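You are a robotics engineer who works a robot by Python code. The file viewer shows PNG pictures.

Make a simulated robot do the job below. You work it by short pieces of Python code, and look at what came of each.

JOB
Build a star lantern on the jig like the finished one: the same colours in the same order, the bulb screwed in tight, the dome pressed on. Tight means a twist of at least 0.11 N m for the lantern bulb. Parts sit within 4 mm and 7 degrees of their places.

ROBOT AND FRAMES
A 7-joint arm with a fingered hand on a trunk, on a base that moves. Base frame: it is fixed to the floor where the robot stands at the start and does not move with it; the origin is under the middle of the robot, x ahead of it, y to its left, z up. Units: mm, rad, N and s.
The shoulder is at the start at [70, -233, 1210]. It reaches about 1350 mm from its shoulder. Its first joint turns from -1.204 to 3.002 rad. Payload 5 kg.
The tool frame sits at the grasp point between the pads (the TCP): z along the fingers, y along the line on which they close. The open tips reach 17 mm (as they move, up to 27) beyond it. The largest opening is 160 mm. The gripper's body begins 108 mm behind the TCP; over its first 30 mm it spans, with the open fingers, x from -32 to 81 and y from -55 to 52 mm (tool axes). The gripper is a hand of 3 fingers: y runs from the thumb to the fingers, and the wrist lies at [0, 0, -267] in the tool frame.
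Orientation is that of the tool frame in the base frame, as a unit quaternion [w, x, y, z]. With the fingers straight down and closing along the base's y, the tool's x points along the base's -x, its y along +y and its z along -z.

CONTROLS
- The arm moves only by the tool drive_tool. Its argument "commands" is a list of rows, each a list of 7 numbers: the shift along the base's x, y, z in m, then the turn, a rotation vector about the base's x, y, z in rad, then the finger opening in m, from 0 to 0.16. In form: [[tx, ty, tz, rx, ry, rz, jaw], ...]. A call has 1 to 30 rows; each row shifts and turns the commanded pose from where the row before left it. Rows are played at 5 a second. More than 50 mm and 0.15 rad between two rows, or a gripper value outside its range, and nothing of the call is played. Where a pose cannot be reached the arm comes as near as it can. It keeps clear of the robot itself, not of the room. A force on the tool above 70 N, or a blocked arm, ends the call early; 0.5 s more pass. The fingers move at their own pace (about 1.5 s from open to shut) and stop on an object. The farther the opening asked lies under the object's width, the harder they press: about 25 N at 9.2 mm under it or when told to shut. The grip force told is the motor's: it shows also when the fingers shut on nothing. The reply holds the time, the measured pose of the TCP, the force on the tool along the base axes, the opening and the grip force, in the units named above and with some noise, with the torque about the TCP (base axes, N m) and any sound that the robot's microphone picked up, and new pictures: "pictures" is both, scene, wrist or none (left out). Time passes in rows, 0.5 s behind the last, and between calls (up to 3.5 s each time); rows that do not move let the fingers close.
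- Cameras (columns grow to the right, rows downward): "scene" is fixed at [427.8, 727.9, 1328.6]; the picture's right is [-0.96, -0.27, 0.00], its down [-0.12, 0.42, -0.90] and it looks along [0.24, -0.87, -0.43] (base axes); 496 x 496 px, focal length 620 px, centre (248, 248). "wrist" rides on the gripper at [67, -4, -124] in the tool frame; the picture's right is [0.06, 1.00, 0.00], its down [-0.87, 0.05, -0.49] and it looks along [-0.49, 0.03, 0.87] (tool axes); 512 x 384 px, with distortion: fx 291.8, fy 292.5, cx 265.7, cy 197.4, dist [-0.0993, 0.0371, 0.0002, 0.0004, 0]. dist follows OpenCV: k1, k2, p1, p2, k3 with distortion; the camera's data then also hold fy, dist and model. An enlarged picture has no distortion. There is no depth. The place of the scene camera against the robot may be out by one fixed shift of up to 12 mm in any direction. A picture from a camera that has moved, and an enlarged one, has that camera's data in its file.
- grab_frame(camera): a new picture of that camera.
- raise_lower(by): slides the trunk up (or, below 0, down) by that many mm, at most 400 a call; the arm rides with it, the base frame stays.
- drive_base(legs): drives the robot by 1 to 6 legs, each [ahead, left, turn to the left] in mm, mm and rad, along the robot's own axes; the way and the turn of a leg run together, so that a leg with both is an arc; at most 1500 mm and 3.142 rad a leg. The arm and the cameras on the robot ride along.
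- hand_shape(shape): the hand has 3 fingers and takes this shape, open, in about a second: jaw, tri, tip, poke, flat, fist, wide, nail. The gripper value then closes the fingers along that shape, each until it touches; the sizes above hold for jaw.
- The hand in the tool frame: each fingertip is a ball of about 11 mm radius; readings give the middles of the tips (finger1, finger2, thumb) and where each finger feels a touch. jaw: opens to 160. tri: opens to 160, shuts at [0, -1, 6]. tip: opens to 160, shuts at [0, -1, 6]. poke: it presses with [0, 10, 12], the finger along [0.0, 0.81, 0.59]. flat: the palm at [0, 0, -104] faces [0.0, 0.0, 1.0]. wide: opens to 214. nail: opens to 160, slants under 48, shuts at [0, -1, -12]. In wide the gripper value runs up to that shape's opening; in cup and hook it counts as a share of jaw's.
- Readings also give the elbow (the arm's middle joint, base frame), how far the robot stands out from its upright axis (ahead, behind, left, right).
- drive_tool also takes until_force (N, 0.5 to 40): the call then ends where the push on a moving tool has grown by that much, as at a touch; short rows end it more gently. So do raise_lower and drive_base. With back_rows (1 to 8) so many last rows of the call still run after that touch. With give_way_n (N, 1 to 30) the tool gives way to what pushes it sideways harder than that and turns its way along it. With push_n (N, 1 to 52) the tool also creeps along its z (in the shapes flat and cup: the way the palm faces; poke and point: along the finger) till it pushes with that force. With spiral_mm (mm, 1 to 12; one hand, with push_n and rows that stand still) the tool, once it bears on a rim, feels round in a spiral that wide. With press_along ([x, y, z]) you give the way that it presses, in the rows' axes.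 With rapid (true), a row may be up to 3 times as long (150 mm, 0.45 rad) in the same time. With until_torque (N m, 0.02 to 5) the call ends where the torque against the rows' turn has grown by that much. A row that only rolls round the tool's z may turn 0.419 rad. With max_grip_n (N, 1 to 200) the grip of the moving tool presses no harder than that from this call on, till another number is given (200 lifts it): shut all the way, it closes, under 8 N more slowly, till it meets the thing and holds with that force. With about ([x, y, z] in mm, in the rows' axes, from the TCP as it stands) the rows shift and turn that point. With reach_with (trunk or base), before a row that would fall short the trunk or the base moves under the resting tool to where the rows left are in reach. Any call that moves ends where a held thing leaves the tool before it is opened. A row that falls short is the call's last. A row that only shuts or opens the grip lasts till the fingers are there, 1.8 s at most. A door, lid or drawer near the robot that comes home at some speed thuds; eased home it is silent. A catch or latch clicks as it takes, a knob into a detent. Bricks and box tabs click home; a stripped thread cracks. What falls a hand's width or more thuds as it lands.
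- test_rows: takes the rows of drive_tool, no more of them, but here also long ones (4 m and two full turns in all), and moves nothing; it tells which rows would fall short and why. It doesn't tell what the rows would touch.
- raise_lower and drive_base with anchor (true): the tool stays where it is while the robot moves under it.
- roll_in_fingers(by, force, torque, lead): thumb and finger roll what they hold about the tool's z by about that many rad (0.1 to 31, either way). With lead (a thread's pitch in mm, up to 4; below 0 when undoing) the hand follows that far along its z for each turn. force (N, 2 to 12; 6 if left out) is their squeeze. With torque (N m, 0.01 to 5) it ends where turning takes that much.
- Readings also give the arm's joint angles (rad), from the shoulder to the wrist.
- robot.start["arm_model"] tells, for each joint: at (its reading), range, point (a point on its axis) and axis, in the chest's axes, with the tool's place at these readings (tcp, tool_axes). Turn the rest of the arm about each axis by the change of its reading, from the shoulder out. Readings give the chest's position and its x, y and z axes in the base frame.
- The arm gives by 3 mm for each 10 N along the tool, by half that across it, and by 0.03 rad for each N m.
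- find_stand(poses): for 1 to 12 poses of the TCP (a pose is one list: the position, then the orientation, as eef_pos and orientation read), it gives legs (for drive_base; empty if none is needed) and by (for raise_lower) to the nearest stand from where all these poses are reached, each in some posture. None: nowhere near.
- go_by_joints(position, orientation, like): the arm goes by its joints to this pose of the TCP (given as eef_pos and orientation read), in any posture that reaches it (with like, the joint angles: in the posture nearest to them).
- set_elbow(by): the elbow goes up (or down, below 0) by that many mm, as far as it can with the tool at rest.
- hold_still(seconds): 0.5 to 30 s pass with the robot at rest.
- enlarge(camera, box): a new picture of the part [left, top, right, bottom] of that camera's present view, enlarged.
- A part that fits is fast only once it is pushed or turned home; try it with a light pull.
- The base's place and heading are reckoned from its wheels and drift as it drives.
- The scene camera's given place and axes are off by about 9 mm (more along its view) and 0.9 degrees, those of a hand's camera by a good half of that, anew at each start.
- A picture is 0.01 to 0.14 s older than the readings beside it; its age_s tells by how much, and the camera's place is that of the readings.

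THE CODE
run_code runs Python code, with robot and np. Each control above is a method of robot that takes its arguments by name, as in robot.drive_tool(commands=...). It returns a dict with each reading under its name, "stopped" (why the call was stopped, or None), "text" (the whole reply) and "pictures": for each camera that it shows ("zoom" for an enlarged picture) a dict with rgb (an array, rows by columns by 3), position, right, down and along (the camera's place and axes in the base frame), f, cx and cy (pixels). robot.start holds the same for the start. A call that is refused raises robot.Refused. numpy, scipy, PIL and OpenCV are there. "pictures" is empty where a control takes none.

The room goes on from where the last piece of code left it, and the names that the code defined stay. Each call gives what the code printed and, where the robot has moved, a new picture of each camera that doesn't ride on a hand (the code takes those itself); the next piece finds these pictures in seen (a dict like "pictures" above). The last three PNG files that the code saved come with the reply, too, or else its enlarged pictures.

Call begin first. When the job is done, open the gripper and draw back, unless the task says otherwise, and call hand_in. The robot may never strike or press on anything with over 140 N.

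Request:
begin()

```text
The code runs in /workdir/runs/start0.
t: 0.0
eef_pos: [359.3, 317.8, 1114.9]
orientation: [-0.001, 0.0, 1.0, 0.0]
force: [-0.6, 0.2, 0.2]
torque: [-0.04, -0.02, -0.01]
finger_gap: 160.3
grip_force: 0.1
shape: jaw
fingertips: [[14.6, 90.0, 6.6], [-14.8, 90.8, 7.8], [-0.3, -92.3, 4.6]]
joint angles: [2.098, -0.215, -1.356, 1.93, -1.461, 0.508, 2.229]
elbow: [535.5, -80.7, 1486.6]
trunk travel left (down, up): [-600.0, 340.0]
robot x, y, heading: [-0.5, 2.0, -0.0]
stands out: [640.0, 280.0, 420.0, 316.0]
chest position: [4.4, -0.4, 1210.1]
chest axes: [[1.0, 0.0, -0.0036], [0.0, 1.0, 0.0002], [0.0036, -0.0002, 1.0]]
at 0 s; pictures: scene
```

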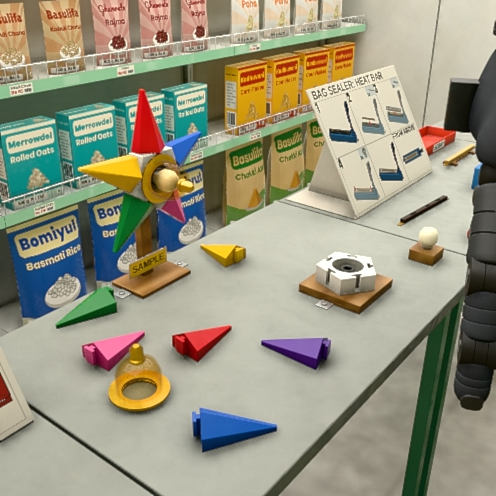

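```python
from PIL import Image
import json
print({k:v for k,v in robot.start.items() if k not in ('pictures','text')})
def save(p,name,scale=1):
    im=Image.fromarray(p['rgb'].astype(np.uint8))
    if scale!=1: im=im.resize((int(im.width*scale),int(im.height*scale)),Image.LANCZOS)
    im.save(name)
def info(p): return {k:v for k,v in p.items() if k!='rgb'}
r=robot.grab_frame(camera='wrist'); save(r['pictures']['wrist'],'w.png',2); print(info(r['pictures']['wrist']))
r=robot.enlarge(camera='scene',box=[60,80,230,310]); save(r['pictures']['zoom'],'z1.png'); print(info(r['pictures']['zoom']), r['pictures']['zoom']['rgb'].shape)
r=robot.enlarge(camera='scene',box=[285,200,455,330]); save(r['pictures']['zoom'],'z2.png')
```

```text
{'stopped': None, 't': 0.0, 'eef_pos': [359.3, 317.8, 1114.9], 'orientation': [-0.001, 0.0, 1.0, 0.0], 'force': [-0.6, 0.2, 0.2], 'torque': [-0.04, -0.02, -0.01], 'finger_gap': 160.3, 'grip_force': 0.1, 'shape': 'jaw', 'fingertips': [[14.6, 90.0, 6.6], [-14.8, 90.8, 7.8], [-0.3, -92.3, 4.6]], 'joint angles': [2.098, -0.215, -1.356, 1.93, -1.461, 0.508, 2.229], 'elbow': [535.5, -80.7, 1486.6], 'trunk travel left (down, up)': [-600.0, 340.0], 'robot x, y, heading': [-0.5, 2.0, -0.0], 'stands out': [640.0, 280.0, 420.0, 316.0], 'chest position': [4.4, -0.4, 1210.1], 'chest axes': [[1.0, 0.0, -0.0036], [0.0, 1.0, 0.0002], [0.0036, -0.0002, 1.0]], 'arm_model': {'at': [2.09754, -0.2145, -1.35542, 1.92981, -1.46049, 0.50807, 2.22948], 'range': [[-1.15192, 2.96706], [-0.40143, 2.56563], [-2.56563, 2.56563], [0.03491, 2.51327], [-1.46608, 1.46608], [-2.00713, 2.00713], [-3.00197, 3.00197]], 'point': [[65.7, -145.1, 0.8], [65.7, -233.0, 0.8], [207.7, -197.1, 84.1], [528.2, -77.4, 281.3], [314.4, 290.1, 257.5], [351.1, 318.1, 175.4], [351.4, 318.1, 120.4]],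 'axis': [[0.0, -1.0, 0.0002], [0.5058, -0.0001, -0.8627], [0.8429, 0.213, 0.4941], [-0.4548, -0.2087, 0.8658], [0.6881, 0.5348, 0.4904], [-0.6119, 0.7909, -0.0038], [0.0059, -0.0002, -1.0]], 'slides': [False, False, False, False, False, False, False], 'tcp': [352.7, 318.0, -91.3], 'tool_axes': [[-1.0, 0.0001, -0.0059], [0.0001, 1.0, -0.0002], [0.0059, -0.0002, -1.0]]}}
{'position': array([ 295. ,  313.5, 1240.7]), 'right': array([-0.0629,  0.9981,  0.0015]), 'down': array([0.8692, 0.054 , 0.4914]), 'along': array([ 0.4904,  0.0322, -0.8709]), 'f': 291.8, 'cx': 265.7, 'cy': 197.4, 'fy': 292.5, 'dist': array([-0.0993,  0.0371,  0.0002,  0.0004,  0.    ]), 'model': 'radial', 'age_s': 0.114}
{'position': array([ 427.8,  727.9, 1328.6]), 'right': array([-0.9634, -0.2679,  0.    ]), 'down': array([-0.1164,  0.4185, -0.9007]), 'along': array([ 0.2413, -0.8678, -0.4344]), 'f': 1338.1, 'cx': 470.1, 'cy': 362.3, 'age_s': 0.112} (496, 496, 3)
at 0 s; pictures: w.png, z1.png, z2.png
```

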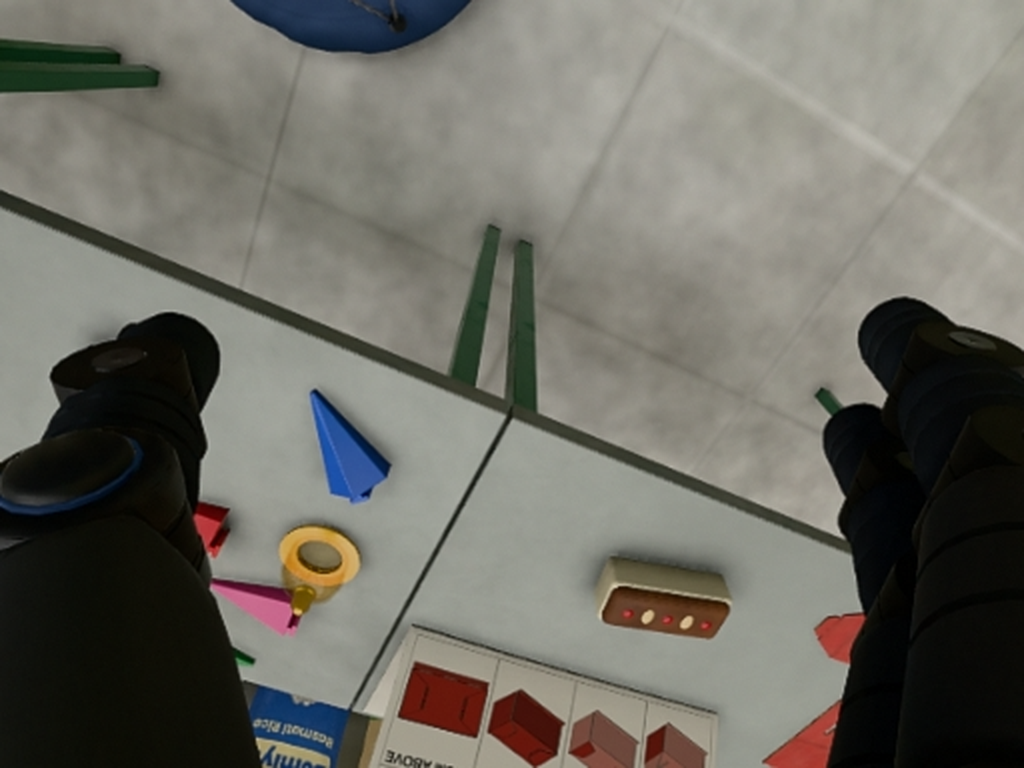

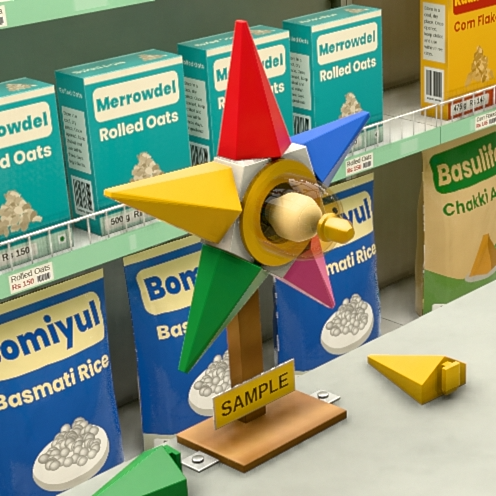

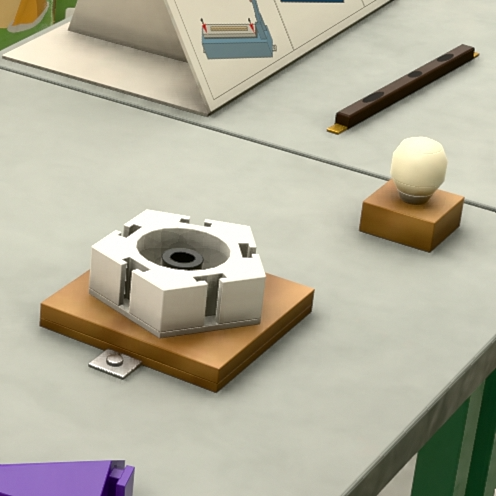

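```python
def zoom(cam,box,name,scale=1):
    r=robot.enlarge(camera=cam,box=box); p=r['pictures']['zoom']; save(p,name,scale); return p
z1=zoom('scene',[300,232,392,324],'z1.png',2)
z2=zoom('scene',[70,300,240,470],'z2.png',2)
z3=zoom('scene',[120,130,210,220],'z3.png',2)
```

```text
at 0 s; pictures: z1.png, z2.png, z3.png
```

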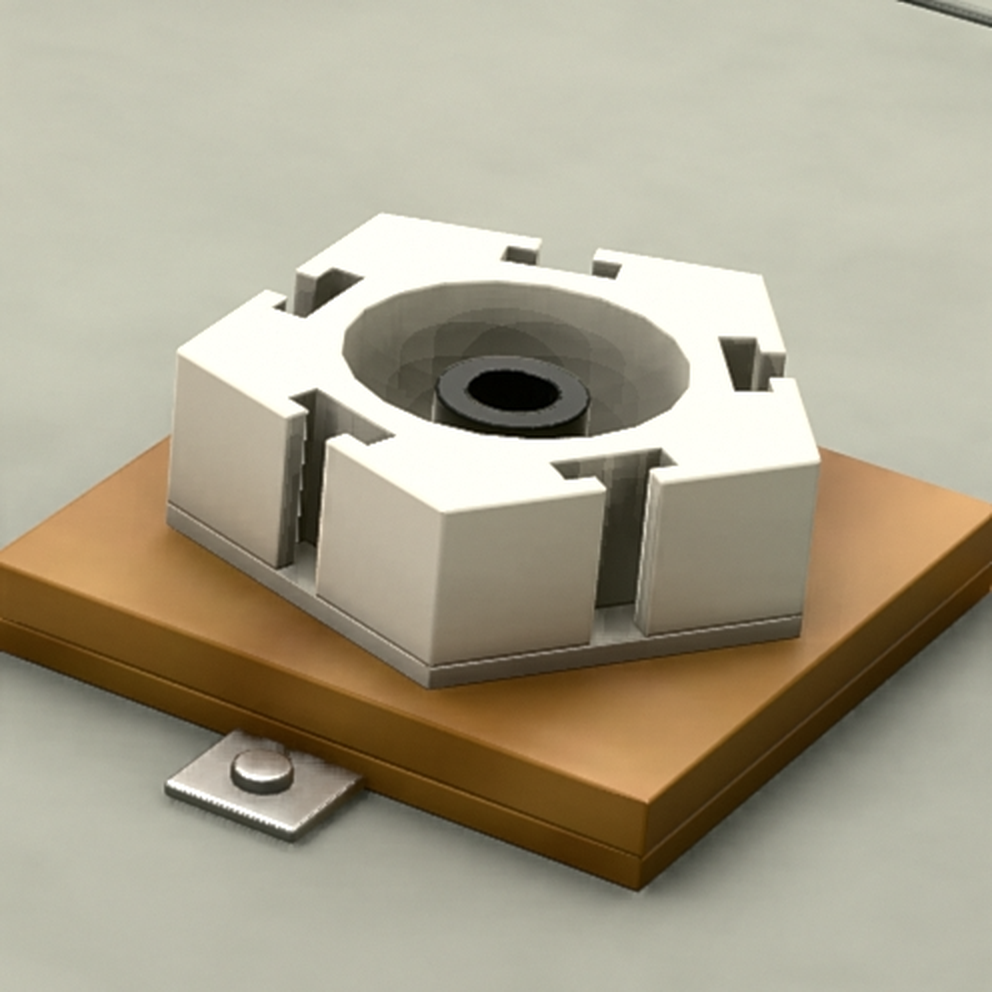

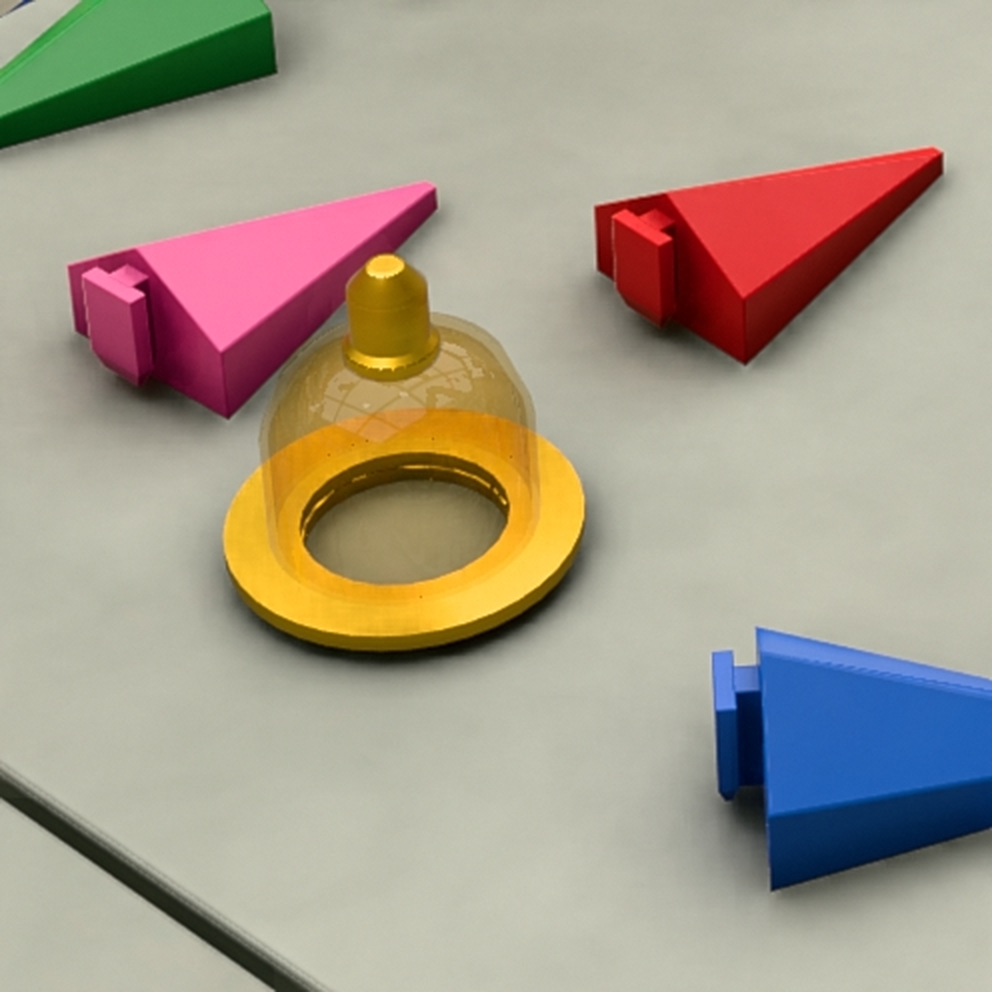

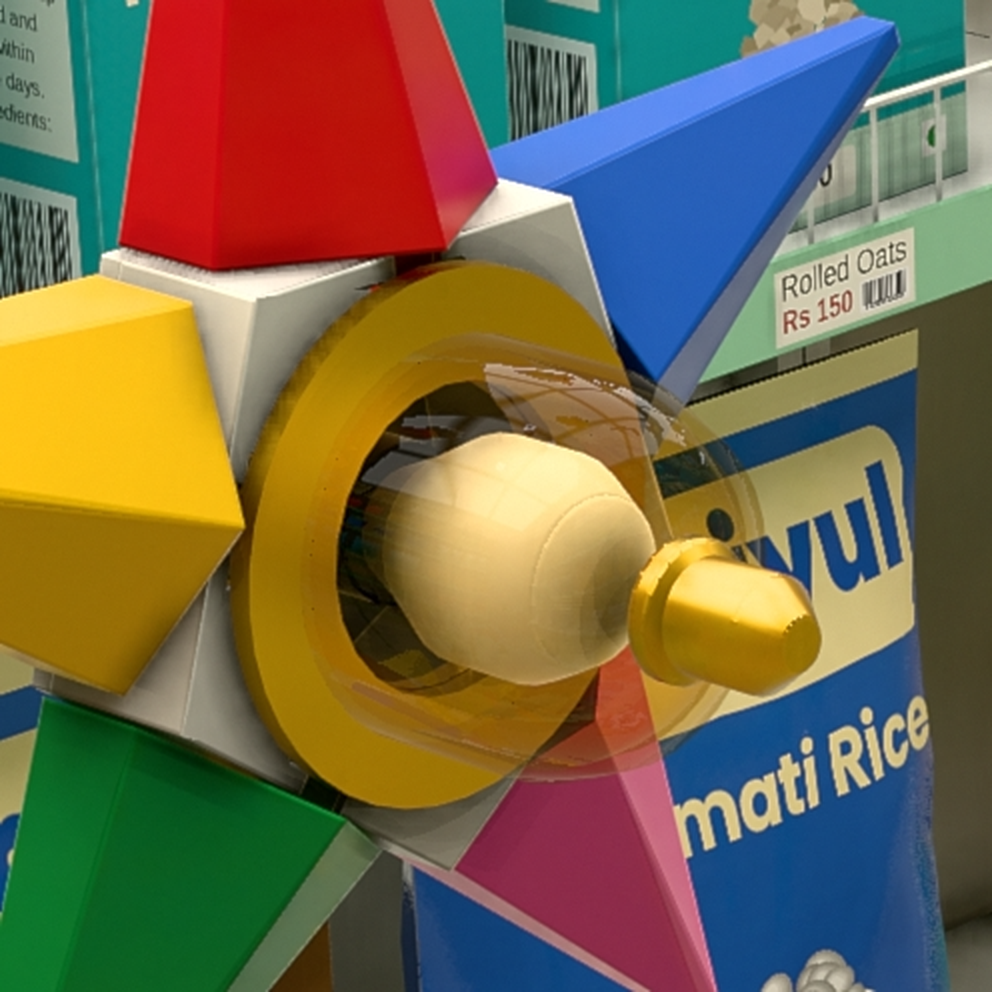

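```python
import cv2
from scipy.spatial.transform import Rotation as Rot
from scipy.optimize import least_squares
np.set_printoptions(precision=2,suppress=True,linewidth=160)
def ray(p,u,v):
    fx=p['f']; fy=p.get('fy',fx)
    if 'dist' in p and p['dist'] is not None:
        K=np.array([[fx,0,p['cx']],[0,fy,p['cy']],[0,0,1.]])
        x,y=cv2.undistortPointsIter(np.array([[[u,v]]],float),K,np.array(p['dist'],float),None,None,(3,50,1e-9))[0,0]
    else: x=(u-p['cx'])/fx; y=(v-p['cy'])/fy
    d=np.array(p['along'])+x*np.array(p['right'])+y*np.array(p['down'])
    return np.array(p['position'],float),d/np.linalg.norm(d)
def proj(p,X):
    X=np.atleast_2d(X)-np.array(p['position'])
    z=X@np.array(p['along']); x=X@np.array(p['right'])/z; y=X@np.array(p['down'])/z
    if 'dist' in p and p['dist'] is not None:
        k1,k2,p1,p2,k3=p['dist']; r2=x*x+y*y; s=1+k1*r2+k2*r2*r2+k3*r2**3
        x,y=x*s+2*p1*x*y+p2*(r2+2*x*x), y*s+p1*(r2+2*y*y)+2*p2*x*y
    return np.stack([p['cx']+p['f']*x,p['cy']+p.get('fy',p['f'])*y],1)
def onz(p,u,v,z):
    o,d=ray(p,u,v); return o+d*(z-o[2])/d[2]
def tri(rs):
    A=np.zeros((3,3));b=np.zeros(3)
    for o,d in rs:
        M=np.eye(3)-np.outer(d,d);A+=M;b+=M@o
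    X=np.linalg.solve(A,b)
    return X,[round(float(np.linalg.norm(np.cross(X-o,d))),1) for o,d in rs]
S0=robot.start['pictures']['scene']
W0=robot.grab_frame(camera='wrist')['pictures']['wrist']
print('knob',tri([ray(S0,135.6,345.4),ray(W0,149,306)]))
print('blue tip',tri([ray(S0,277,428),ray(W0,157,195.5)]))
print('blue corner',tri([ray(S0,202.3,452.3),ray(W0,194,238)]))
print('table corner',tri([ray(S0,30,408),ray(W0,200,320)]))
```

```text
knob (array([748.26, 122.79, 870.48]), [4.0, 4.0])
blue tip (array([555.9 , 136.08, 787.99]), [2.1, 2.1])
blue corner (array([634.36, 202.52, 795.58]), [7.5, 7.5])
table corner (array([863.4 , 201.66, 806.99]), [4.7, 4.7])
at 0 s; pictures: none, as the robot has not moved
```

```python
zt=783
for n,(u,v,h) in dict(hub=(348,266,50),bulb=(428,237,55),blue_tip=(277,428,5),blue_b=(201,428,20),purple=(300,350,15),red_b=(182,342,25),red_tip=(231,327,8),pink_b=(92,350,25),pink_tip=(144,333,8),dome=(140,391,8),green_tip=(56,325,5),green_b=(108,295,20),yel_tip=(201,247,8),yel_b=(238,252,20),sample=(150,278,12),edge1=(270,494,0),edge2=(468,284,0),sign=(360,219,0),sign2=(282,202,0),far1=(0,337,0),far2=(270,205,0)).items():
    print(n,onz(S0,u,v,zt+h))
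print(robot.test_rows(commands=[[0.1,-0.4,0,0,0,0,0.16]])['text'])
```

```text
hub [ 516.76 -239.39  833.  ]
bulb [ 385.46 -389.39  838.  ]
blue_tip [554.08 138.16 788.  ]
blue_b [639.73 179.32 803.  ]
purple [556.64 -20.42 798.  ]
red_b [725.23  20.29 808.  ]
red_tip [675.39 -62.41 791.  ]
pink_b [842.86  73.95 808.  ]
pink_tip [800.63  -9.97 791.  ]
dome [747.82 121.   791.  ]
green_tip [947.4    2.41 788.  ]
green_b [898.21 -83.21 803.  ]
yel_tip [ 818.27 -325.3   791.  ]
yel_b [ 733.55 -299.86  803.  ]
sample [ 860.79 -171.12  795.  ]
edge1 [538.78 237.52 783.  ]
edge2 [ 307.81 -324.28  783.  ]
sign [ 529.11 -573.45  783.  ]
sign2 [ 720.38 -627.84  783.  ]
far1 [1017.99   49.57  783.  ]
far2 [ 743.45 -601.4   783.  ]
every row is in reach
fingertips at the last pose, as now bent (base frame): [[444.0, 8.0, 1109.0], [474.0, 8.0, 1109.0], [459.0, -174.0, 1111.0]]
at 0 s; pictures: scene
```

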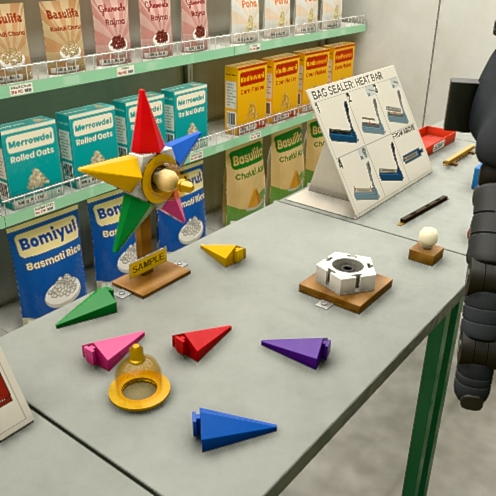

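```python
def q2R(q): return Rot.from_quat([q[1],q[2],q[3],q[0]]).as_matrix()
def R2q(R):
    x,y,z,w=Rot.from_matrix(R).as_quat(); return [w,x,y,z]
def Rz(a): return Rot.from_euler('z',a,degrees=True).as_matrix()
def Ry(a): return Rot.from_euler('y',a,degrees=True).as_matrix()
def Rx(a): return Rot.from_euler('x',a,degrees=True).as_matrix()
RD=np.diag([-1.,1,-1])
def Rdown(yaw,pitch=0): return Rz(yaw)@Ry(pitch)@RD
ST={'r':robot.start,'jaw':0.16}
LOG=[]
def upd(r):
    if 'eef_pos' in r: ST['r']=r
    return r
def pose(): r=ST['r']; return np.array(r['eef_pos'],float),q2R(r['orientation'])
def yawof(R): 
    M=R@RD.T; return Rot.from_matrix(M).as_euler('ZYX',degrees=True)
def brief(r=None):
    r=r or ST['r']
    print('t',r['t'],'pos',r['eef_pos'],'ypr',yawof(q2R(r['orientation'])),'F',r['force'],'T',r['torque'],'gap',r['finger_gap'],'grip',r['grip_force'],'stop',r['stopped'])
def rows_to(pos,R,jaw=None,step=40,astep=0.12,p0=None,R0=None):
    if p0 is None: p0,R0=pose()
    if jaw is None: jaw=ST['jaw']
    d=np.array(pos,float)-p0; rv=Rot.from_matrix(R@R0.T).as_rotvec()
    n=int(max(1,np.ceil(np.linalg.norm(d)/step),np.ceil(np.linalg.norm(rv)/astep)))
    return [list(d/n/1000)+list(rv/n)+[jaw] for _ in range(n)]
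def drive(rows,**kw):
    for i in range(0,len(rows),30):
        r=upd(robot.drive_tool(commands=[[float(x) for x in row] for row in rows[i:i+30]],**kw))
        ST['jaw']=rows[min(i+29,len(rows)-1)][6]
        if r['stopped']: break
    return r
def moveto(pos,R=None,jaw=None,step=40,astep=0.12,q=False,**kw):
    if R is None: R=pose()[1]
    r=drive(rows_to(pos,R,jaw,step,astep),**kw)
    if not q: brief(r)
    return r
def test(pos,R,jaw=None):
    p0,R0=pose(); d=(np.array(pos)-p0)/1000; rv=Rot.from_matrix(R@R0.T).as_rotvec()
    print(robot.test_rows(commands=[[float(x) for x in list(d)+list(rv)+[jaw or ST['jaw']]]])['text'])
PICS={}
def wrist(name,scale=2):
    r=robot.grab_frame(camera='wrist'); p=r['pictures']['wrist']; p['pose']=pose(); PICS[name]=p; save(p,name+'.png',scale); return p
test([480,-239,1050],Rdown(0))
r=moveto([480,-239,1050],Rdown(0)); print(r['text'])
wrist('a1')
```

```text
every row is in reach
fingertips at the last pose, as now bent (base frame): [[465.0, -149.0, 1044.0], [495.0, -149.0, 1044.0], [480.0, -331.0, 1046.0]]
t 4.2 pos [479.4, -238.5, 1050.8] ypr [0.   0.11 0.  ] F [0.0, -1.0, 0.0] T [0.01, -0.01, -0.01] gap 160.4 grip 0.0 stop None
t: 4.2
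eef_pos: [479.4, -238.5, 1050.8]
orientation: [-0.001, 0.0, 1.0, 0.0]
force: [0.0, -1.0, 0.0]
torque: [0.01, -0.01, -0.01]
finger_gap: 160.4
grip_force: 0.0
shape: jaw
fingertips: [[15.0, 89.9, 5.7], [-15.2, 90.1, 5.9], [-0.3, -92.3, 4.6]]
joint angles: [2.426, 0.866, -2.032, 2.485, -1.285, 0.494, 1.564]
elbow: [338.0, -637.8, 1492.8]
joints allow a turn about the tool's z of: [1.396, -4.538]
trunk travel left (down, up): [-600.0, 340.0]
robot x, y, heading: [-0.5, 2.0, -0.0]
stands out: [532.0, 280.0, 280.0, 738.0]
chest position: [3.3, -4.9, 1209.1]
chest axes: [[1.0, -0.0001, -0.003], [0.0001, 1.0, 0.0042], [0.003, -0.0042, 1.0]]
at 4 s; pictures: scene, a1.png
```

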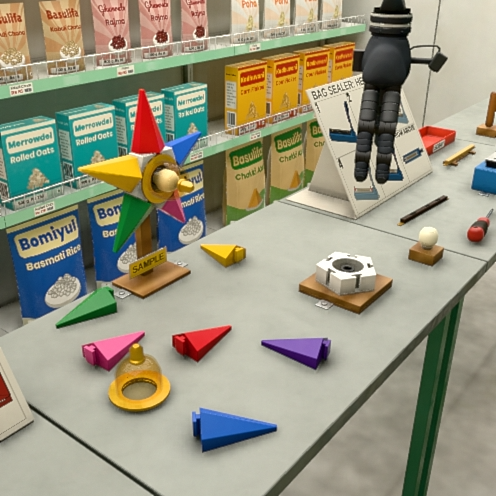

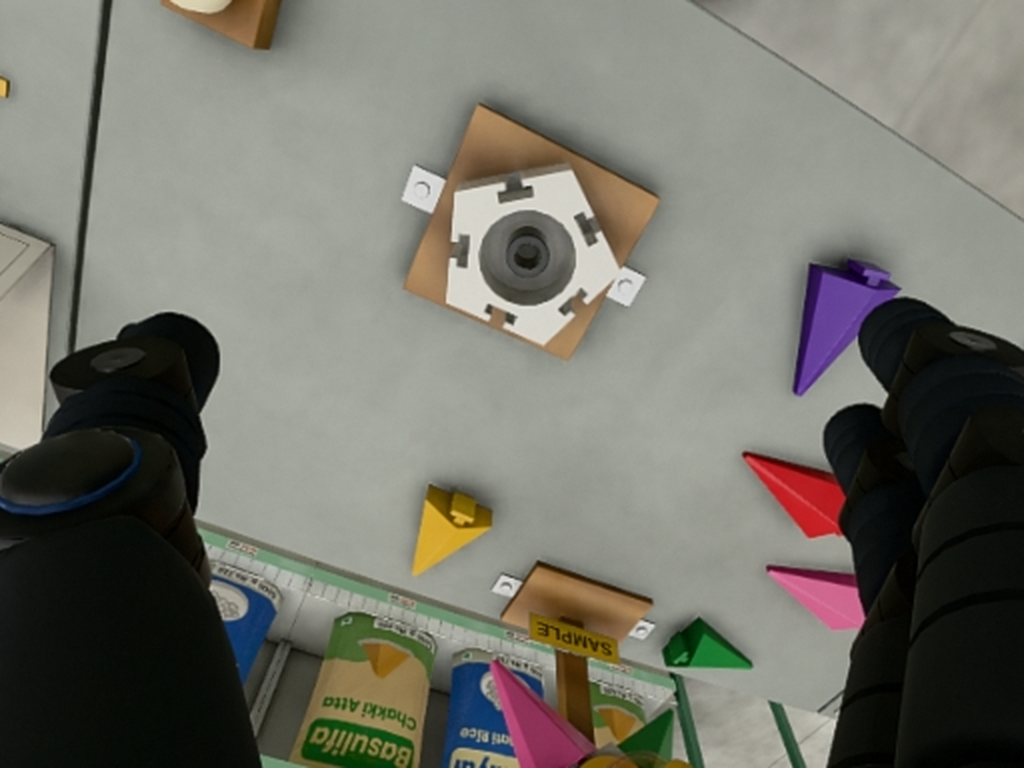

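```python
def wzoom(name,X,half=50,scale=2,cam='wrist',aspect=1.0):
    p=robot.grab_frame(camera=cam)['pictures'][cam]
    u,v=proj(p,X)[0]; H,W=p['rgb'].shape[:2]
    hv=half*aspect
    u=min(max(u,half),W-half); v=min(max(v,hv),H-hv)
    box=[int(u-half),int(v-hv),int(u-half)+int(2*half),int(v-hv)+int(2*hv)]
    z=robot.enlarge(camera=cam,box=box)['pictures']['zoom']; z['pose']=pose(); z['full']=p; PICS[name]=z; save(z,name+'.png',scale); return z
print(tri([ray(S0,300+515/992*92,232+358/992*92),ray(PICS['a1'],527/2,258/2)]))
HUB=np.array([517,-239,833.])
z=wzoom('h1',HUB,55); print(info(z).keys(), z['rgb'].shape, z['f'],z['cx'],z['cy'],z['position'],z['along'],z['full']['along'])
moveto([500,-239,960],Rdown(0))
z=wzoom('h2',HUB,80)
```

```text
(array([ 514.71, -239.27,  833.74]), [2.7, 2.7])
dict_keys(['position', 'right', 'down', 'along', 'f', 'cx', 'cy', 'age_s', 'pose', 'full']) (384, 512, 3) 998.6 265.5 419.4 [ 413.4 -243.  1175.8] [ 0.49  0.03 -0.87] [ 0.49  0.03 -0.87]
t 5.8 pos [501.6, -239.2, 961.1] ypr [-0.11 -0.23  0.11] F [0.3, 0.1, -0.2] T [0.02, 0.0, 0.01] gap 160.4 grip 0.0 stop None
at 6 s; pictures: scene, h1.png, h2.png
```

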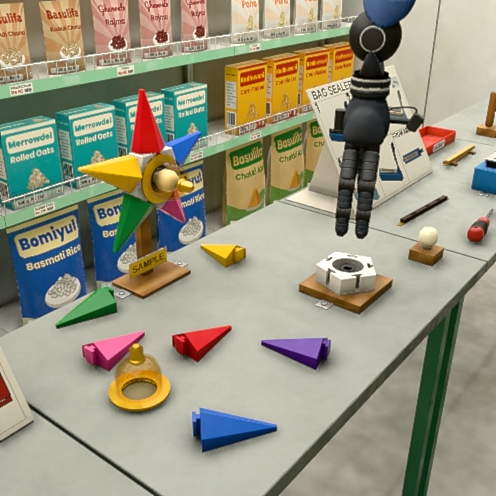

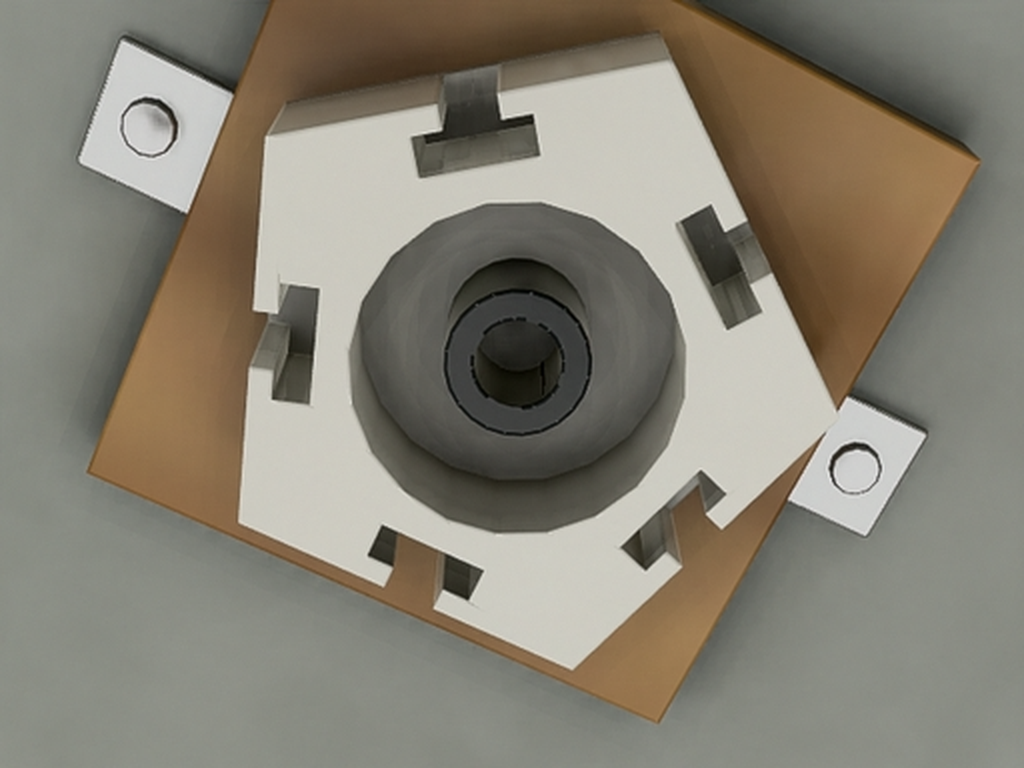

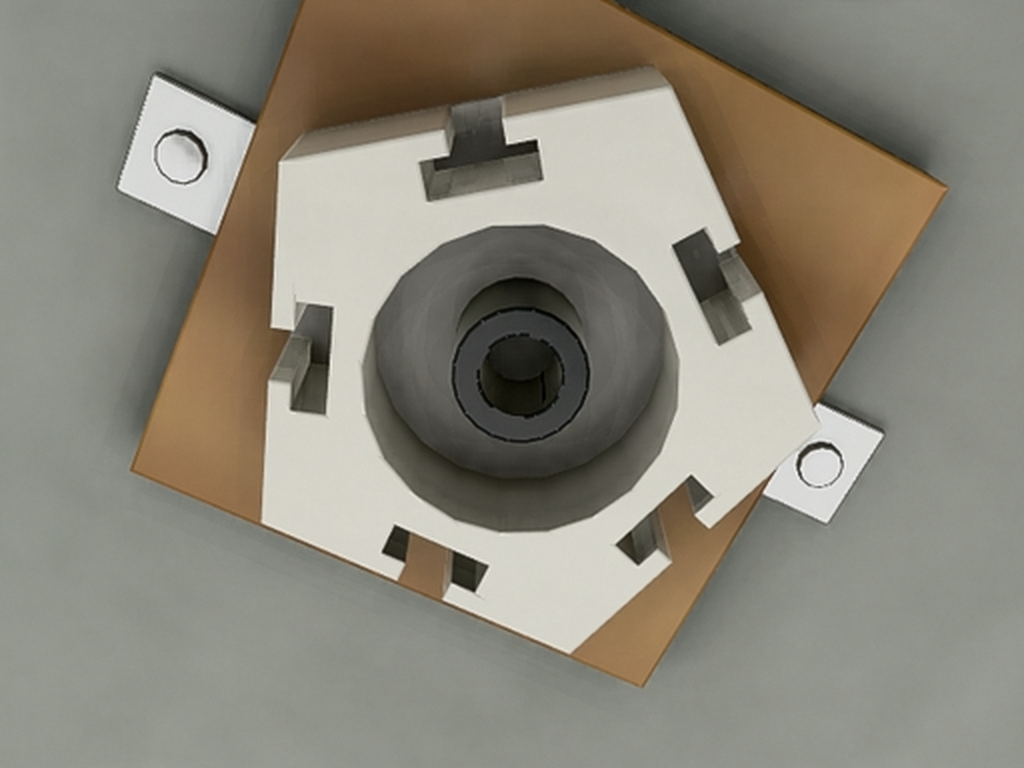

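```python
for i in range(5):
    r=robot.grab_frame(camera='wrist'); p=r['pictures']['wrist']; print(r.keys() if i==0 else '',p['position'],[float(x) for x in p['along']])
for i in range(4):
    r=upd(robot.hold_still(seconds=0.5)); print(r['eef_pos'],r['orientation'],r['joint angles'])
for yaw in (60,120,180,-60):
    test(np.array([515,-239,960])+Rz(yaw)@np.array([-25,0,0]),Rdown(yaw))
```

```text
dict_keys(['stopped', 'text', 'taken', 'pictures']) [ 435.7 -243.7 1085.5] [0.4923, 0.0337, -0.8698]
 [ 435.7 -243.7 1085.5] [0.4923, 0.0337, -0.8698]
 [ 435.7 -243.7 1085.5] [0.4923, 0.0337, -0.8698]
 [ 435.7 -243.7 1085.5] [0.4923, 0.0337, -0.8698]
 [ 435.7 -243.7 1085.5] [0.4923, 0.0337, -0.8698]
[501.6, -239.3, 961.1] [0.002, 0.001, 1.0, 0.001] [2.264, 0.845, -2.114, 2.473, -1.227, 0.271, 1.552]
[501.6, -239.3, 961.1] [0.002, 0.001, 1.0, 0.001] [2.264, 0.845, -2.114, 2.473, -1.227, 0.271, 1.552]
[501.6, -239.2, 961.1] [0.002, 0.001, 1.0, 0.001] [2.264, 0.845, -2.114, 2.473, -1.227, 0.271, 1.552]
[501.6, -239.2, 961.2] [0.002, 0.001, 1.0, 0.001] [2.264, 0.845, -2.114, 2.473, -1.227, 0.271, 1.552]
every row is in reach
fingertips at the last pose, as now bent (base frame): [[416.0, -229.0, 953.0], [431.0, -203.0, 953.0], [581.0, -307.0, 955.0]]
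every row is in reach
fingertips at the last pose, as now bent (base frame): [[456.0, -319.0, 953.0], [441.0, -293.0, 953.0], [606.0, -215.0, 955.0]]
would fall short: row 1 (row 1: joint 7 at its end (1 is at the shoulder); short by 20.0 mm and 1.641 rad; another posture of the arm reaches the last pose; with reach_with the robot looks for a place from which the rows are in reach)
fingertips at the last pose, as now bent (base frame): [[554.0, -329.0, 953.0], [524.0, -329.0, 953.0], [538.0, -147.0, 955.0]]
every row is in reach
fingertips at the last pose, as now bent (base frame): [[571.0, -159.0, 953.0], [586.0, -185.0, 953.0], [421.0, -264.0, 955.0]]
at 8 s; pictures: scene
```

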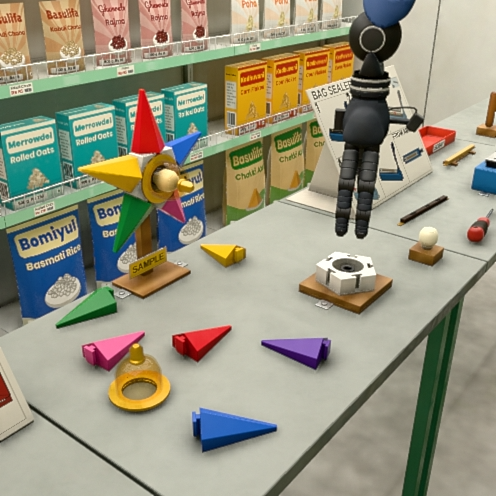

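```python
HUB=np.array([515,-239,833.])
views=[('h3',-60,-20,930,0),('h4',60,0,930,0),('h5',120,-30,940,0),('h6',180,0,930,0),('h7',120,-90,950,0),('h8',60,-60,930,0),('h9',0,-5,900,0)]
for n,yaw,dx,z,pit in views:
    moveto(np.array([515,-239,z])+Rz(yaw)@np.array([dx,0,0]),Rdown(yaw,pit),astep=0.14)
    upd(robot.hold_still(seconds=0.5))
    p=robot.grab_frame(camera='wrist')['pictures']['wrist']
    dist=np.linalg.norm(p['position']-HUB)
    wzoom(n,HUB,int(292*85/dist),aspect=0.75)
ims=[Image.fromarray(PICS[n]['rgb']) for n,*_ in views]
M=Image.new('RGB',(512*3,384*3))
for i,im in enumerate(ims): M.paste(im,(512*(i%3),384*(i//3)))
M.save('m.png')
```

```text
t 9.9 pos [502.8, -222.9, 929.9] ypr [-60.     0.16   0.04] F [-0.4, 0.9, 0.5] T [-0.03, 0.0, 0.02] gap 160.4 grip 0.1 stop None
t 13.7 pos [515.6, -239.0, 929.0] ypr [59.84 -0.06  0.1 ] F [-0.3, 0.7, -0.4] T [0.0, -0.03, -0.02] gap 160.4 grip 0.1 stop None
t 16.2 pos [530.1, -263.4, 940.8] ypr [120.1   -0.43  -0.28] F [0.4, 0.3, -0.8] T [0.0, 0.0, 0.03] gap 160.4 grip 0.0 stop None
t 18.7 pos [515.8, -240.5, 929.8] ypr [179.88   0.23  -0.23] F [0.3, 0.5, 0.8] T [0.01, -0.01, 0.04] gap 160.4 grip 0.1 stop None
t 21.3 pos [559.3, -317.1, 949.3] ypr [120.41  -0.36   0.07] F [0.2, -0.4, -0.3] T [0.04, 0.06, -0.01] gap 160.4 grip 0.1 stop None
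t 23.8 pos [484.9, -290.5, 930.7] ypr [59.84  0.41 -0.03] F [-0.2, 0.3, 0.4] T [-0.02, 0.02, -0.04] gap 160.4 grip 0.1 stop None
t 26.4 pos [508.2, -240.6, 899.7] ypr [-0.34 -0.11 -0.11] F [0.3, -0.6, 0.2] T [0.0, 0.03, -0.01] gap 160.4 grip 0.2 stop None
at 27 s; pictures: scene, h8.png, h9.png, m.png
```

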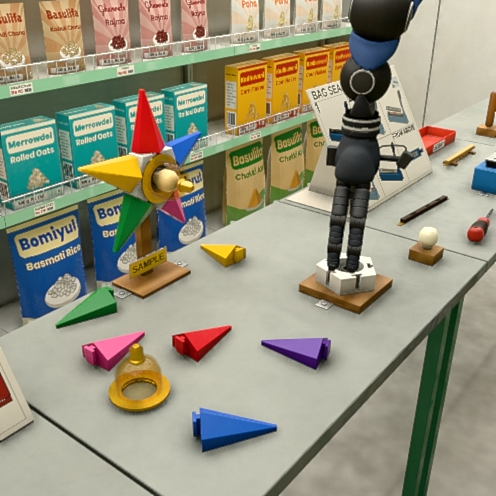

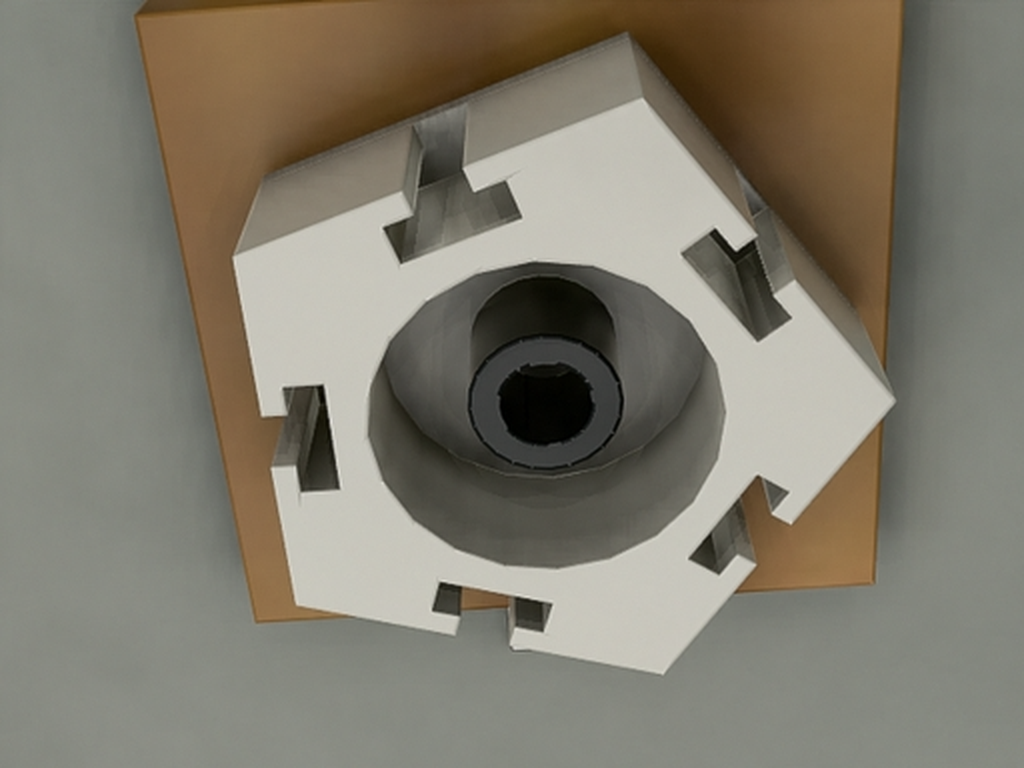

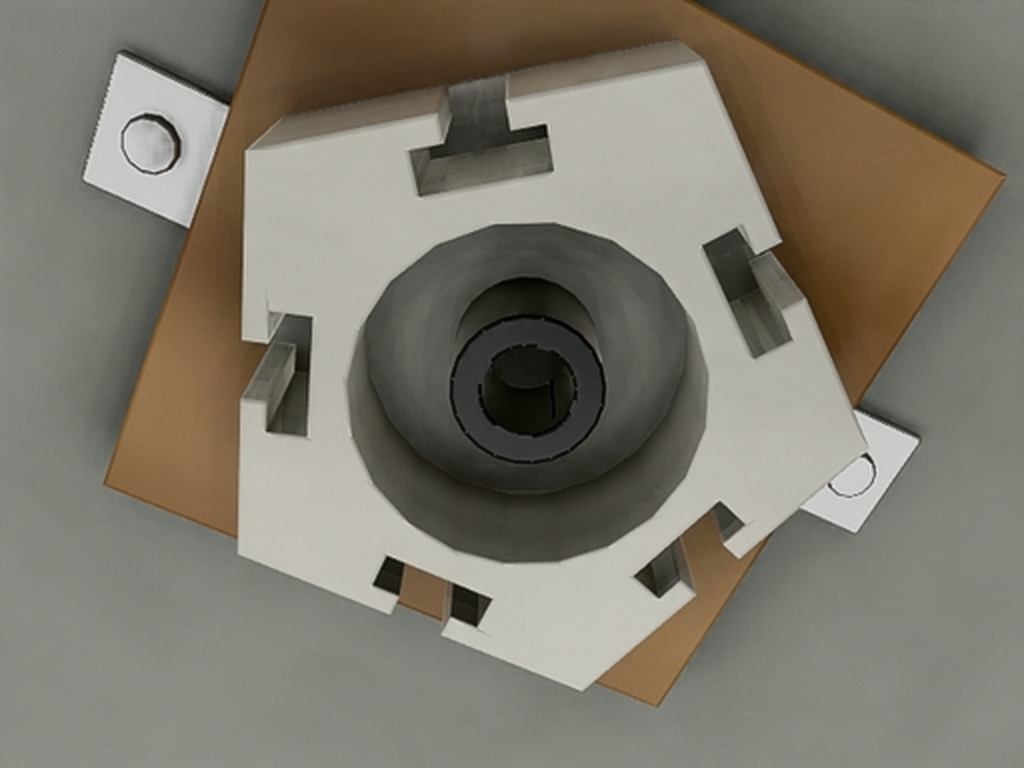

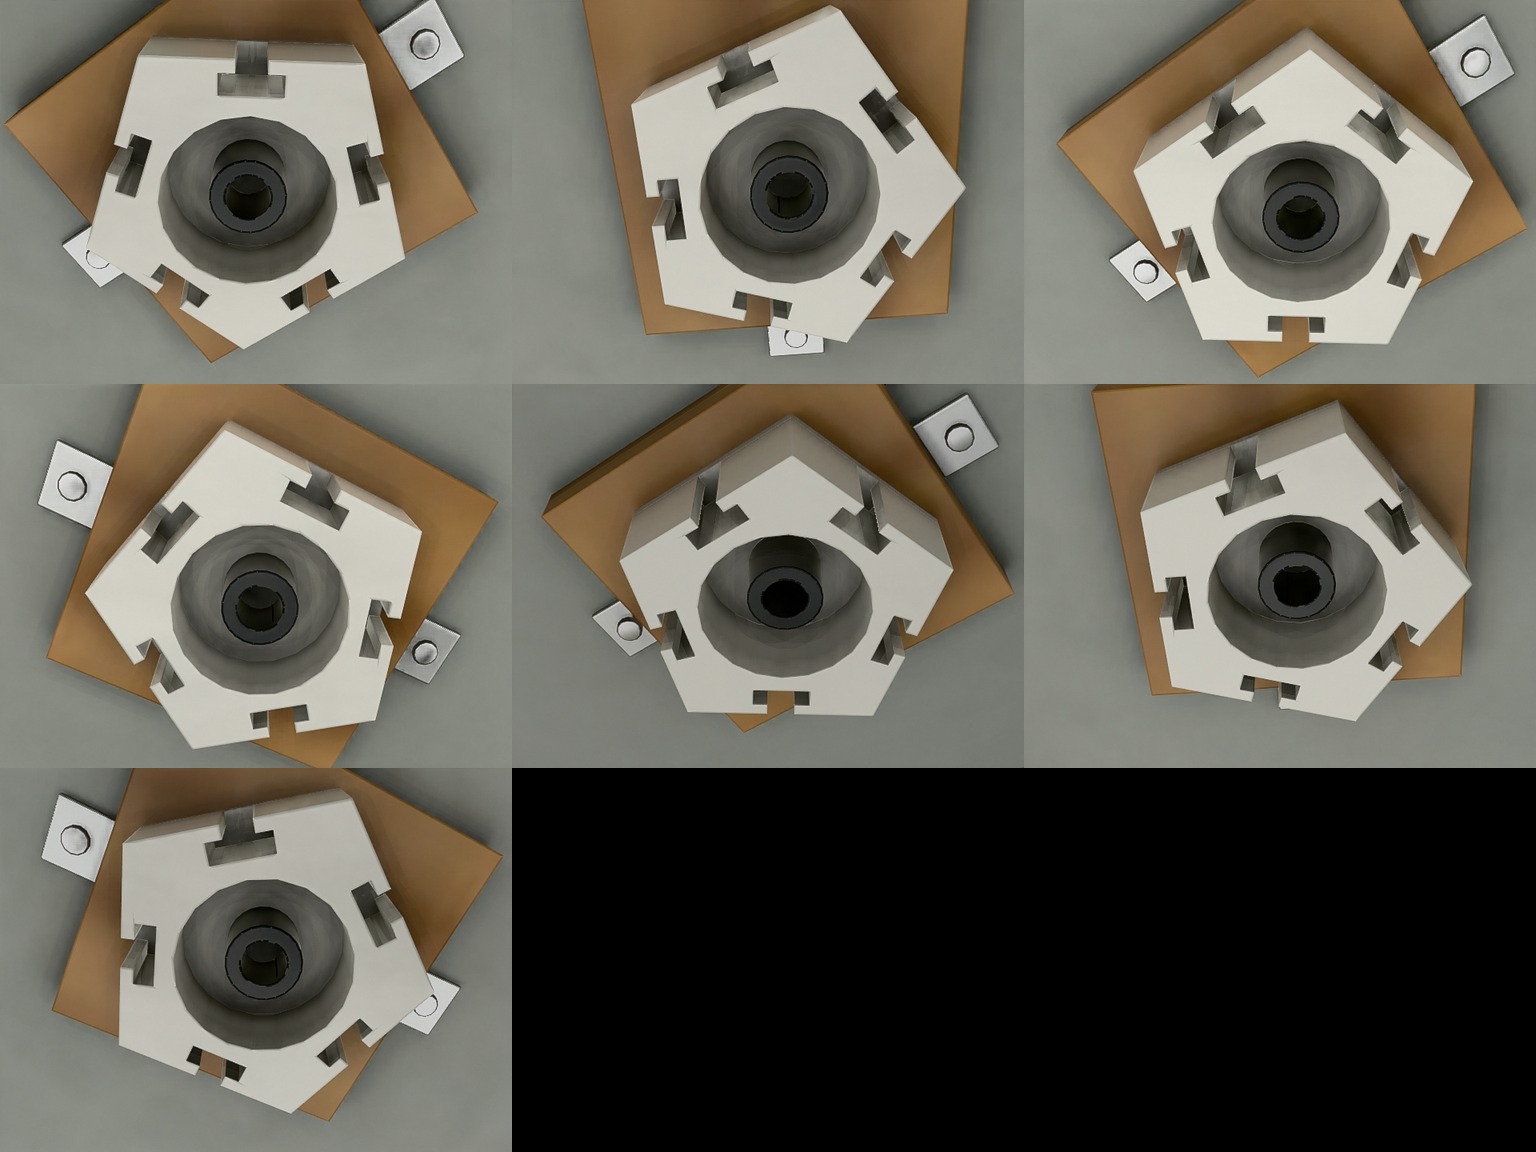

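```python
picks={'h1':np.array([(267,135),(669,58),(836,409),(573,670),(239,521)])/2,
'h2':np.array([(279,161),(670,83),(820,427),(570,653),(261,523)])/2,
'h8':np.array([(234,257),(644,98),(895,402),(663,674),(296,605)])/2,
'h9':np.array([(246,151),(705,58),(868,449),(582,690),(238,554)])/2,
'h3':np.array([(137,56),(366,64),(405,258),(244,349),(86,251)]),
'h4':np.array([(631,104),(841,14),(965,187),(847,342),(665,304)])-[512,0],
'h5':np.array([(1134,170),(1310,49),(1472,181),(1388,344),(1203,339)])-[1024,0],
'h6':np.array([(85,594),(227,428),(422,531),(375,720),(193,749)])-[0,384],
'h7':np.array([(620,561),(792,456),(952,569),(873,716),(688,712)])-[512,384]}
def camR(p):
    M=np.stack([p['right'],p['down'],p['along']],1).astype(float); U,_,Vt=np.linalg.svd(M); return U@Vt
CAL=np.zeros(6)
def cal(p,c=None):
    if c is None: c=CAL
    R=camR(p); q=dict(p); q['position']=np.array(p['position'])+R@c[:3]
    R2=R@Rot.from_rotvec(np.radians(c[3:6])).as_matrix(); q['right'],q['down'],q['along']=R2.T
    return q
def pent(h):
    cx,cy,z,a,Rr=h[:5]
    an=np.radians(a+36+72*np.arange(5)); return np.stack([cx+Rr*np.cos(an),cy+Rr*np.sin(an),z+0*an],1)
for u,v in picks['h9']:
    X=onz(PICS['h9'],u,v,833); print(X,np.degrees(np.arctan2(X[1]+239,X[0]-515)),np.hypot(X[1]+239,X[0]-515))
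def res(x):
    out=[]
    for n,P in picks.items():
        uv=proj(cal(PICS[n],x[5:11]),pent(x))
        for pt in P:
            j=np.argmin(np.linalg.norm(uv-pt,axis=1)); out+=list(uv[j]-pt)
    return np.array(out+list(x[5:8]/5)+list(x[8:11]/0.5))
X=onz(PICS['h9'],*picks['h9'][0],833); a0=np.degrees(np.arctan2(X[1]+239,X[0]-515))-36
s=least_squares(res,[515,-239,833,a0%72,55,0,0,0,0,0,0]); print(s.x,np.sqrt(np.mean(s.fun**2))); print(s.fun[:-6].reshape(9,5,2).mean(1))
HP=s.x[:5].copy(); CAL=s.x[5:].copy()
```

```text
[ 478.1  -282.41  833.  ] -130.37053787179607 56.975096697413186
[ 460.97 -213.83  833.  ] 155.02495423567044 59.60470829045515
[ 521.36 -177.14  833.  ] 84.1306524358118 62.188353082008334
[ 574.85 -222.52  833.  ] 15.392111189741318 62.0756070774785
[ 548.62 -287.77  833.  ] -55.421064385801316 59.23292824041104
[ 509.65 -239.28  852.46   50.13   54.56   -4.     -1.33   -2.03   -0.67    0.69   -0.14] 1.7745697803067098
[[-0.38  1.  ]
 [ 0.71 -3.33]
 [ 0.99 -0.74]
 [-0.94 -1.48]
 [-0.07  1.67]
 [ 0.36  3.32]
 [-2.45 -1.42]
 [ 1.65 -0.76]
 [ 0.26  1.14]]
at 27 s; pictures: none, as the robot has not moved
```

```python
from scipy.ndimage import map_coordinates, gaussian_filter
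def hub_outline(h,g):
    # g: neck half-width, lip thickness, head half-width, total depth
    cx,cy,z,a,Rr=h[:5]; ap=Rr*np.cos(np.radians(36)); hs=Rr*np.sin(np.radians(36))
    nw,lt,hw,dp=g; segs=[]
    for k in range(5):
        an=np.radians(a+72*k); e=np.array([np.cos(an),np.sin(an),0]); t=np.array([-np.sin(an),np.cos(an),0]); c=np.array([cx,cy,z])
        P=[(ap,-hs),(ap,-nw),(ap-lt,-nw),(ap-lt,-hw),(ap-dp,-hw),(ap-dp,hw),(ap-lt,hw),(ap-lt,nw),(ap,nw),(ap,hs)]
        P=[c+r*e+s*t for r,s in P]
        segs+=[(P[i],P[i+1]) for i in range(9)]
    return np.array(segs)
def draw(p,segs,name,scale=2,col=(255,0,0),pts=None,crop=None):
    im=cv2.resize(p['rgb'].astype(np.uint8),None,fx=scale,fy=scale,interpolation=cv2.INTER_CUBIC).copy()
    for A,B in segs:
        a,b=((proj(p,np.array([A,B]))+PIXOFF+0.5)*scale-0.5)
        cv2.line(im,tuple(int(x*16) for x in a),tuple(int(x*16) for x in b),col,1,cv2.LINE_AA,4)
    if pts is not None:
        for q in pts: cv2.circle(im,tuple(int(((x+PIXOFF+0.5)*scale-0.5)*16) for x in q),24,(0,255,0),-1,cv2.LINE_AA,4)
    if name: Image.fromarray(im).save(name)
    return im
PIXOFF=-0.5  # pixel index = coordinate + PIXOFF
def find_edges(p,segs,rng=5,spacing=6,trim=0.15,minmag=4,sign=0,sig=0.7):
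    img=gaussian_filter(p['rgb'].astype(float),(sig,sig,0)); H,W=img.shape[:2]; out=[]
    for i,(A,B) in enumerate(segs):
        a,b=proj(p,np.array([A,B])); L=np.linalg.norm(b-a)
        if L<4: continue
        t=(b-a)/L; n=np.array([-t[1],t[0]]); m=max(1,int(L*(1-2*trim)/spacing))
        for s in trim+(1-2*trim)*(np.arange(m)+0.5)/m:
            c=proj(p,A+s*(B-A))[0]; ks=np.arange(-rng,rng+0.01,0.25); P=c+ks[:,None]*n
            if P[:,0].min()<2 or P[:,1].min()<2 or P[:,0].max()>W-3 or P[:,1].max()>H-3: continue
            pr=np.mean([np.stack([map_coordinates(img[...,ch],[(P+o*t)[:,1]+PIXOFF,(P+o*t)[:,0]+PIXOFF],order=1) for ch in range(3)],1) for o in (-1,0,1)],0)
            d=(pr[4:]-pr[:-4]); g=np.linalg.norm(d,axis=1)/np.sqrt(3)
            if sign: g=g*(np.sign(d.sum(1))==sign)
            j=np.argmax(g)
            if g[j]<minmag or j<2 or j>len(g)-3: continue
            lo=max(0,j-4); w=np.clip(g[lo:j+5]-0.6*g[j],0,None); k=(ks[2:-2][lo:j+5]*w).sum()/w.sum()
            out.append((i,c+k*n))
    return out
def edge_res(p,segs,E):
    if not E: return np.zeros(0)
    idx=np.array([e[0] for e in E]); Q=np.array([e[1] for e in E])
    a=proj(p,segs[idx,0]); b=proj(p,segs[idx,1]); t=b-a; t/=np.linalg.norm(t,axis=1)[:,None]
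    return (Q-a)[:,0]*(-t[:,1])+(Q-a)[:,1]*t[:,0]
G=np.array([5.5,3.5,11,10.5])
PV={}
for n,P in picks.items():
    def r1(c):
        uv=proj(cal(PICS[n],c),pent(HP)); return np.concatenate([[x for pt in P for x in uv[np.argmin(np.linalg.norm(uv-pt,axis=1))]-pt],(c-CAL)*[.1,.1,.1,2,2,2]])
    PV[n]=least_squares(r1,CAL).x
for it,rg in enumerate((5,3,2)):
    EE={n:find_edges(cal(PICS[n],PV[n]),hub_outline(HP,G),rng=rg) for n in picks}
    def r2(x):
        segs=hub_outline(HP,x[:4]); return np.concatenate([edge_res(cal(PICS[n],x[4+6*i:10+6*i]),segs,EE[n]) for i,n in enumerate(picks)])
    s=least_squares(r2,np.concatenate([G]+[PV[n] for n in picks]),loss='soft_l1',f_scale=0.4)
    G=s.x[:4]
    for i,n in enumerate(picks): PV[n]=s.x[4+6*i:10+6*i]
    print(G,np.median(abs(s.fun)))
for n in picks: print(n,PV[n])
draw(cal(PICS['h9'],PV['h9']),hub_outline(HP,G),'o.png',pts=[e[1] for e in EE['h9']])
```

```text
[ 4.7   4.05  9.71 10.44] 0.0665128514401398
[ 4.7   4.04  9.72 10.44] 0.05522807344959091
[ 4.7   4.03  9.72 10.43] 0.05299201931926589
h1 [-3.45  0.6  -1.96 -0.32  0.55 -0.13]
h2 [-3.   -0.93 -1.97 -0.27  0.51 -0.27]
h8 [-2.7   0.86 -1.07 -0.11  0.48 -0.19]
h9 [-3.84 -0.32 -1.92 -0.2   0.57 -0.24]
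h3 [-3.63  1.51 -1.48 -0.11  0.61 -0.27]
h4 [-3.83  1.48 -2.   -0.23  0.69 -0.26]
h5 [-3.93 -0.18 -1.73 -0.25  0.5  -0.24]
h6 [-3.05 -0.32 -1.05 -0.28  0.62 -0.2 ]
h7 [-3.47  0.9  -1.48 -0.3   0.58 -0.23]
at 27 s; pictures: o.png
```

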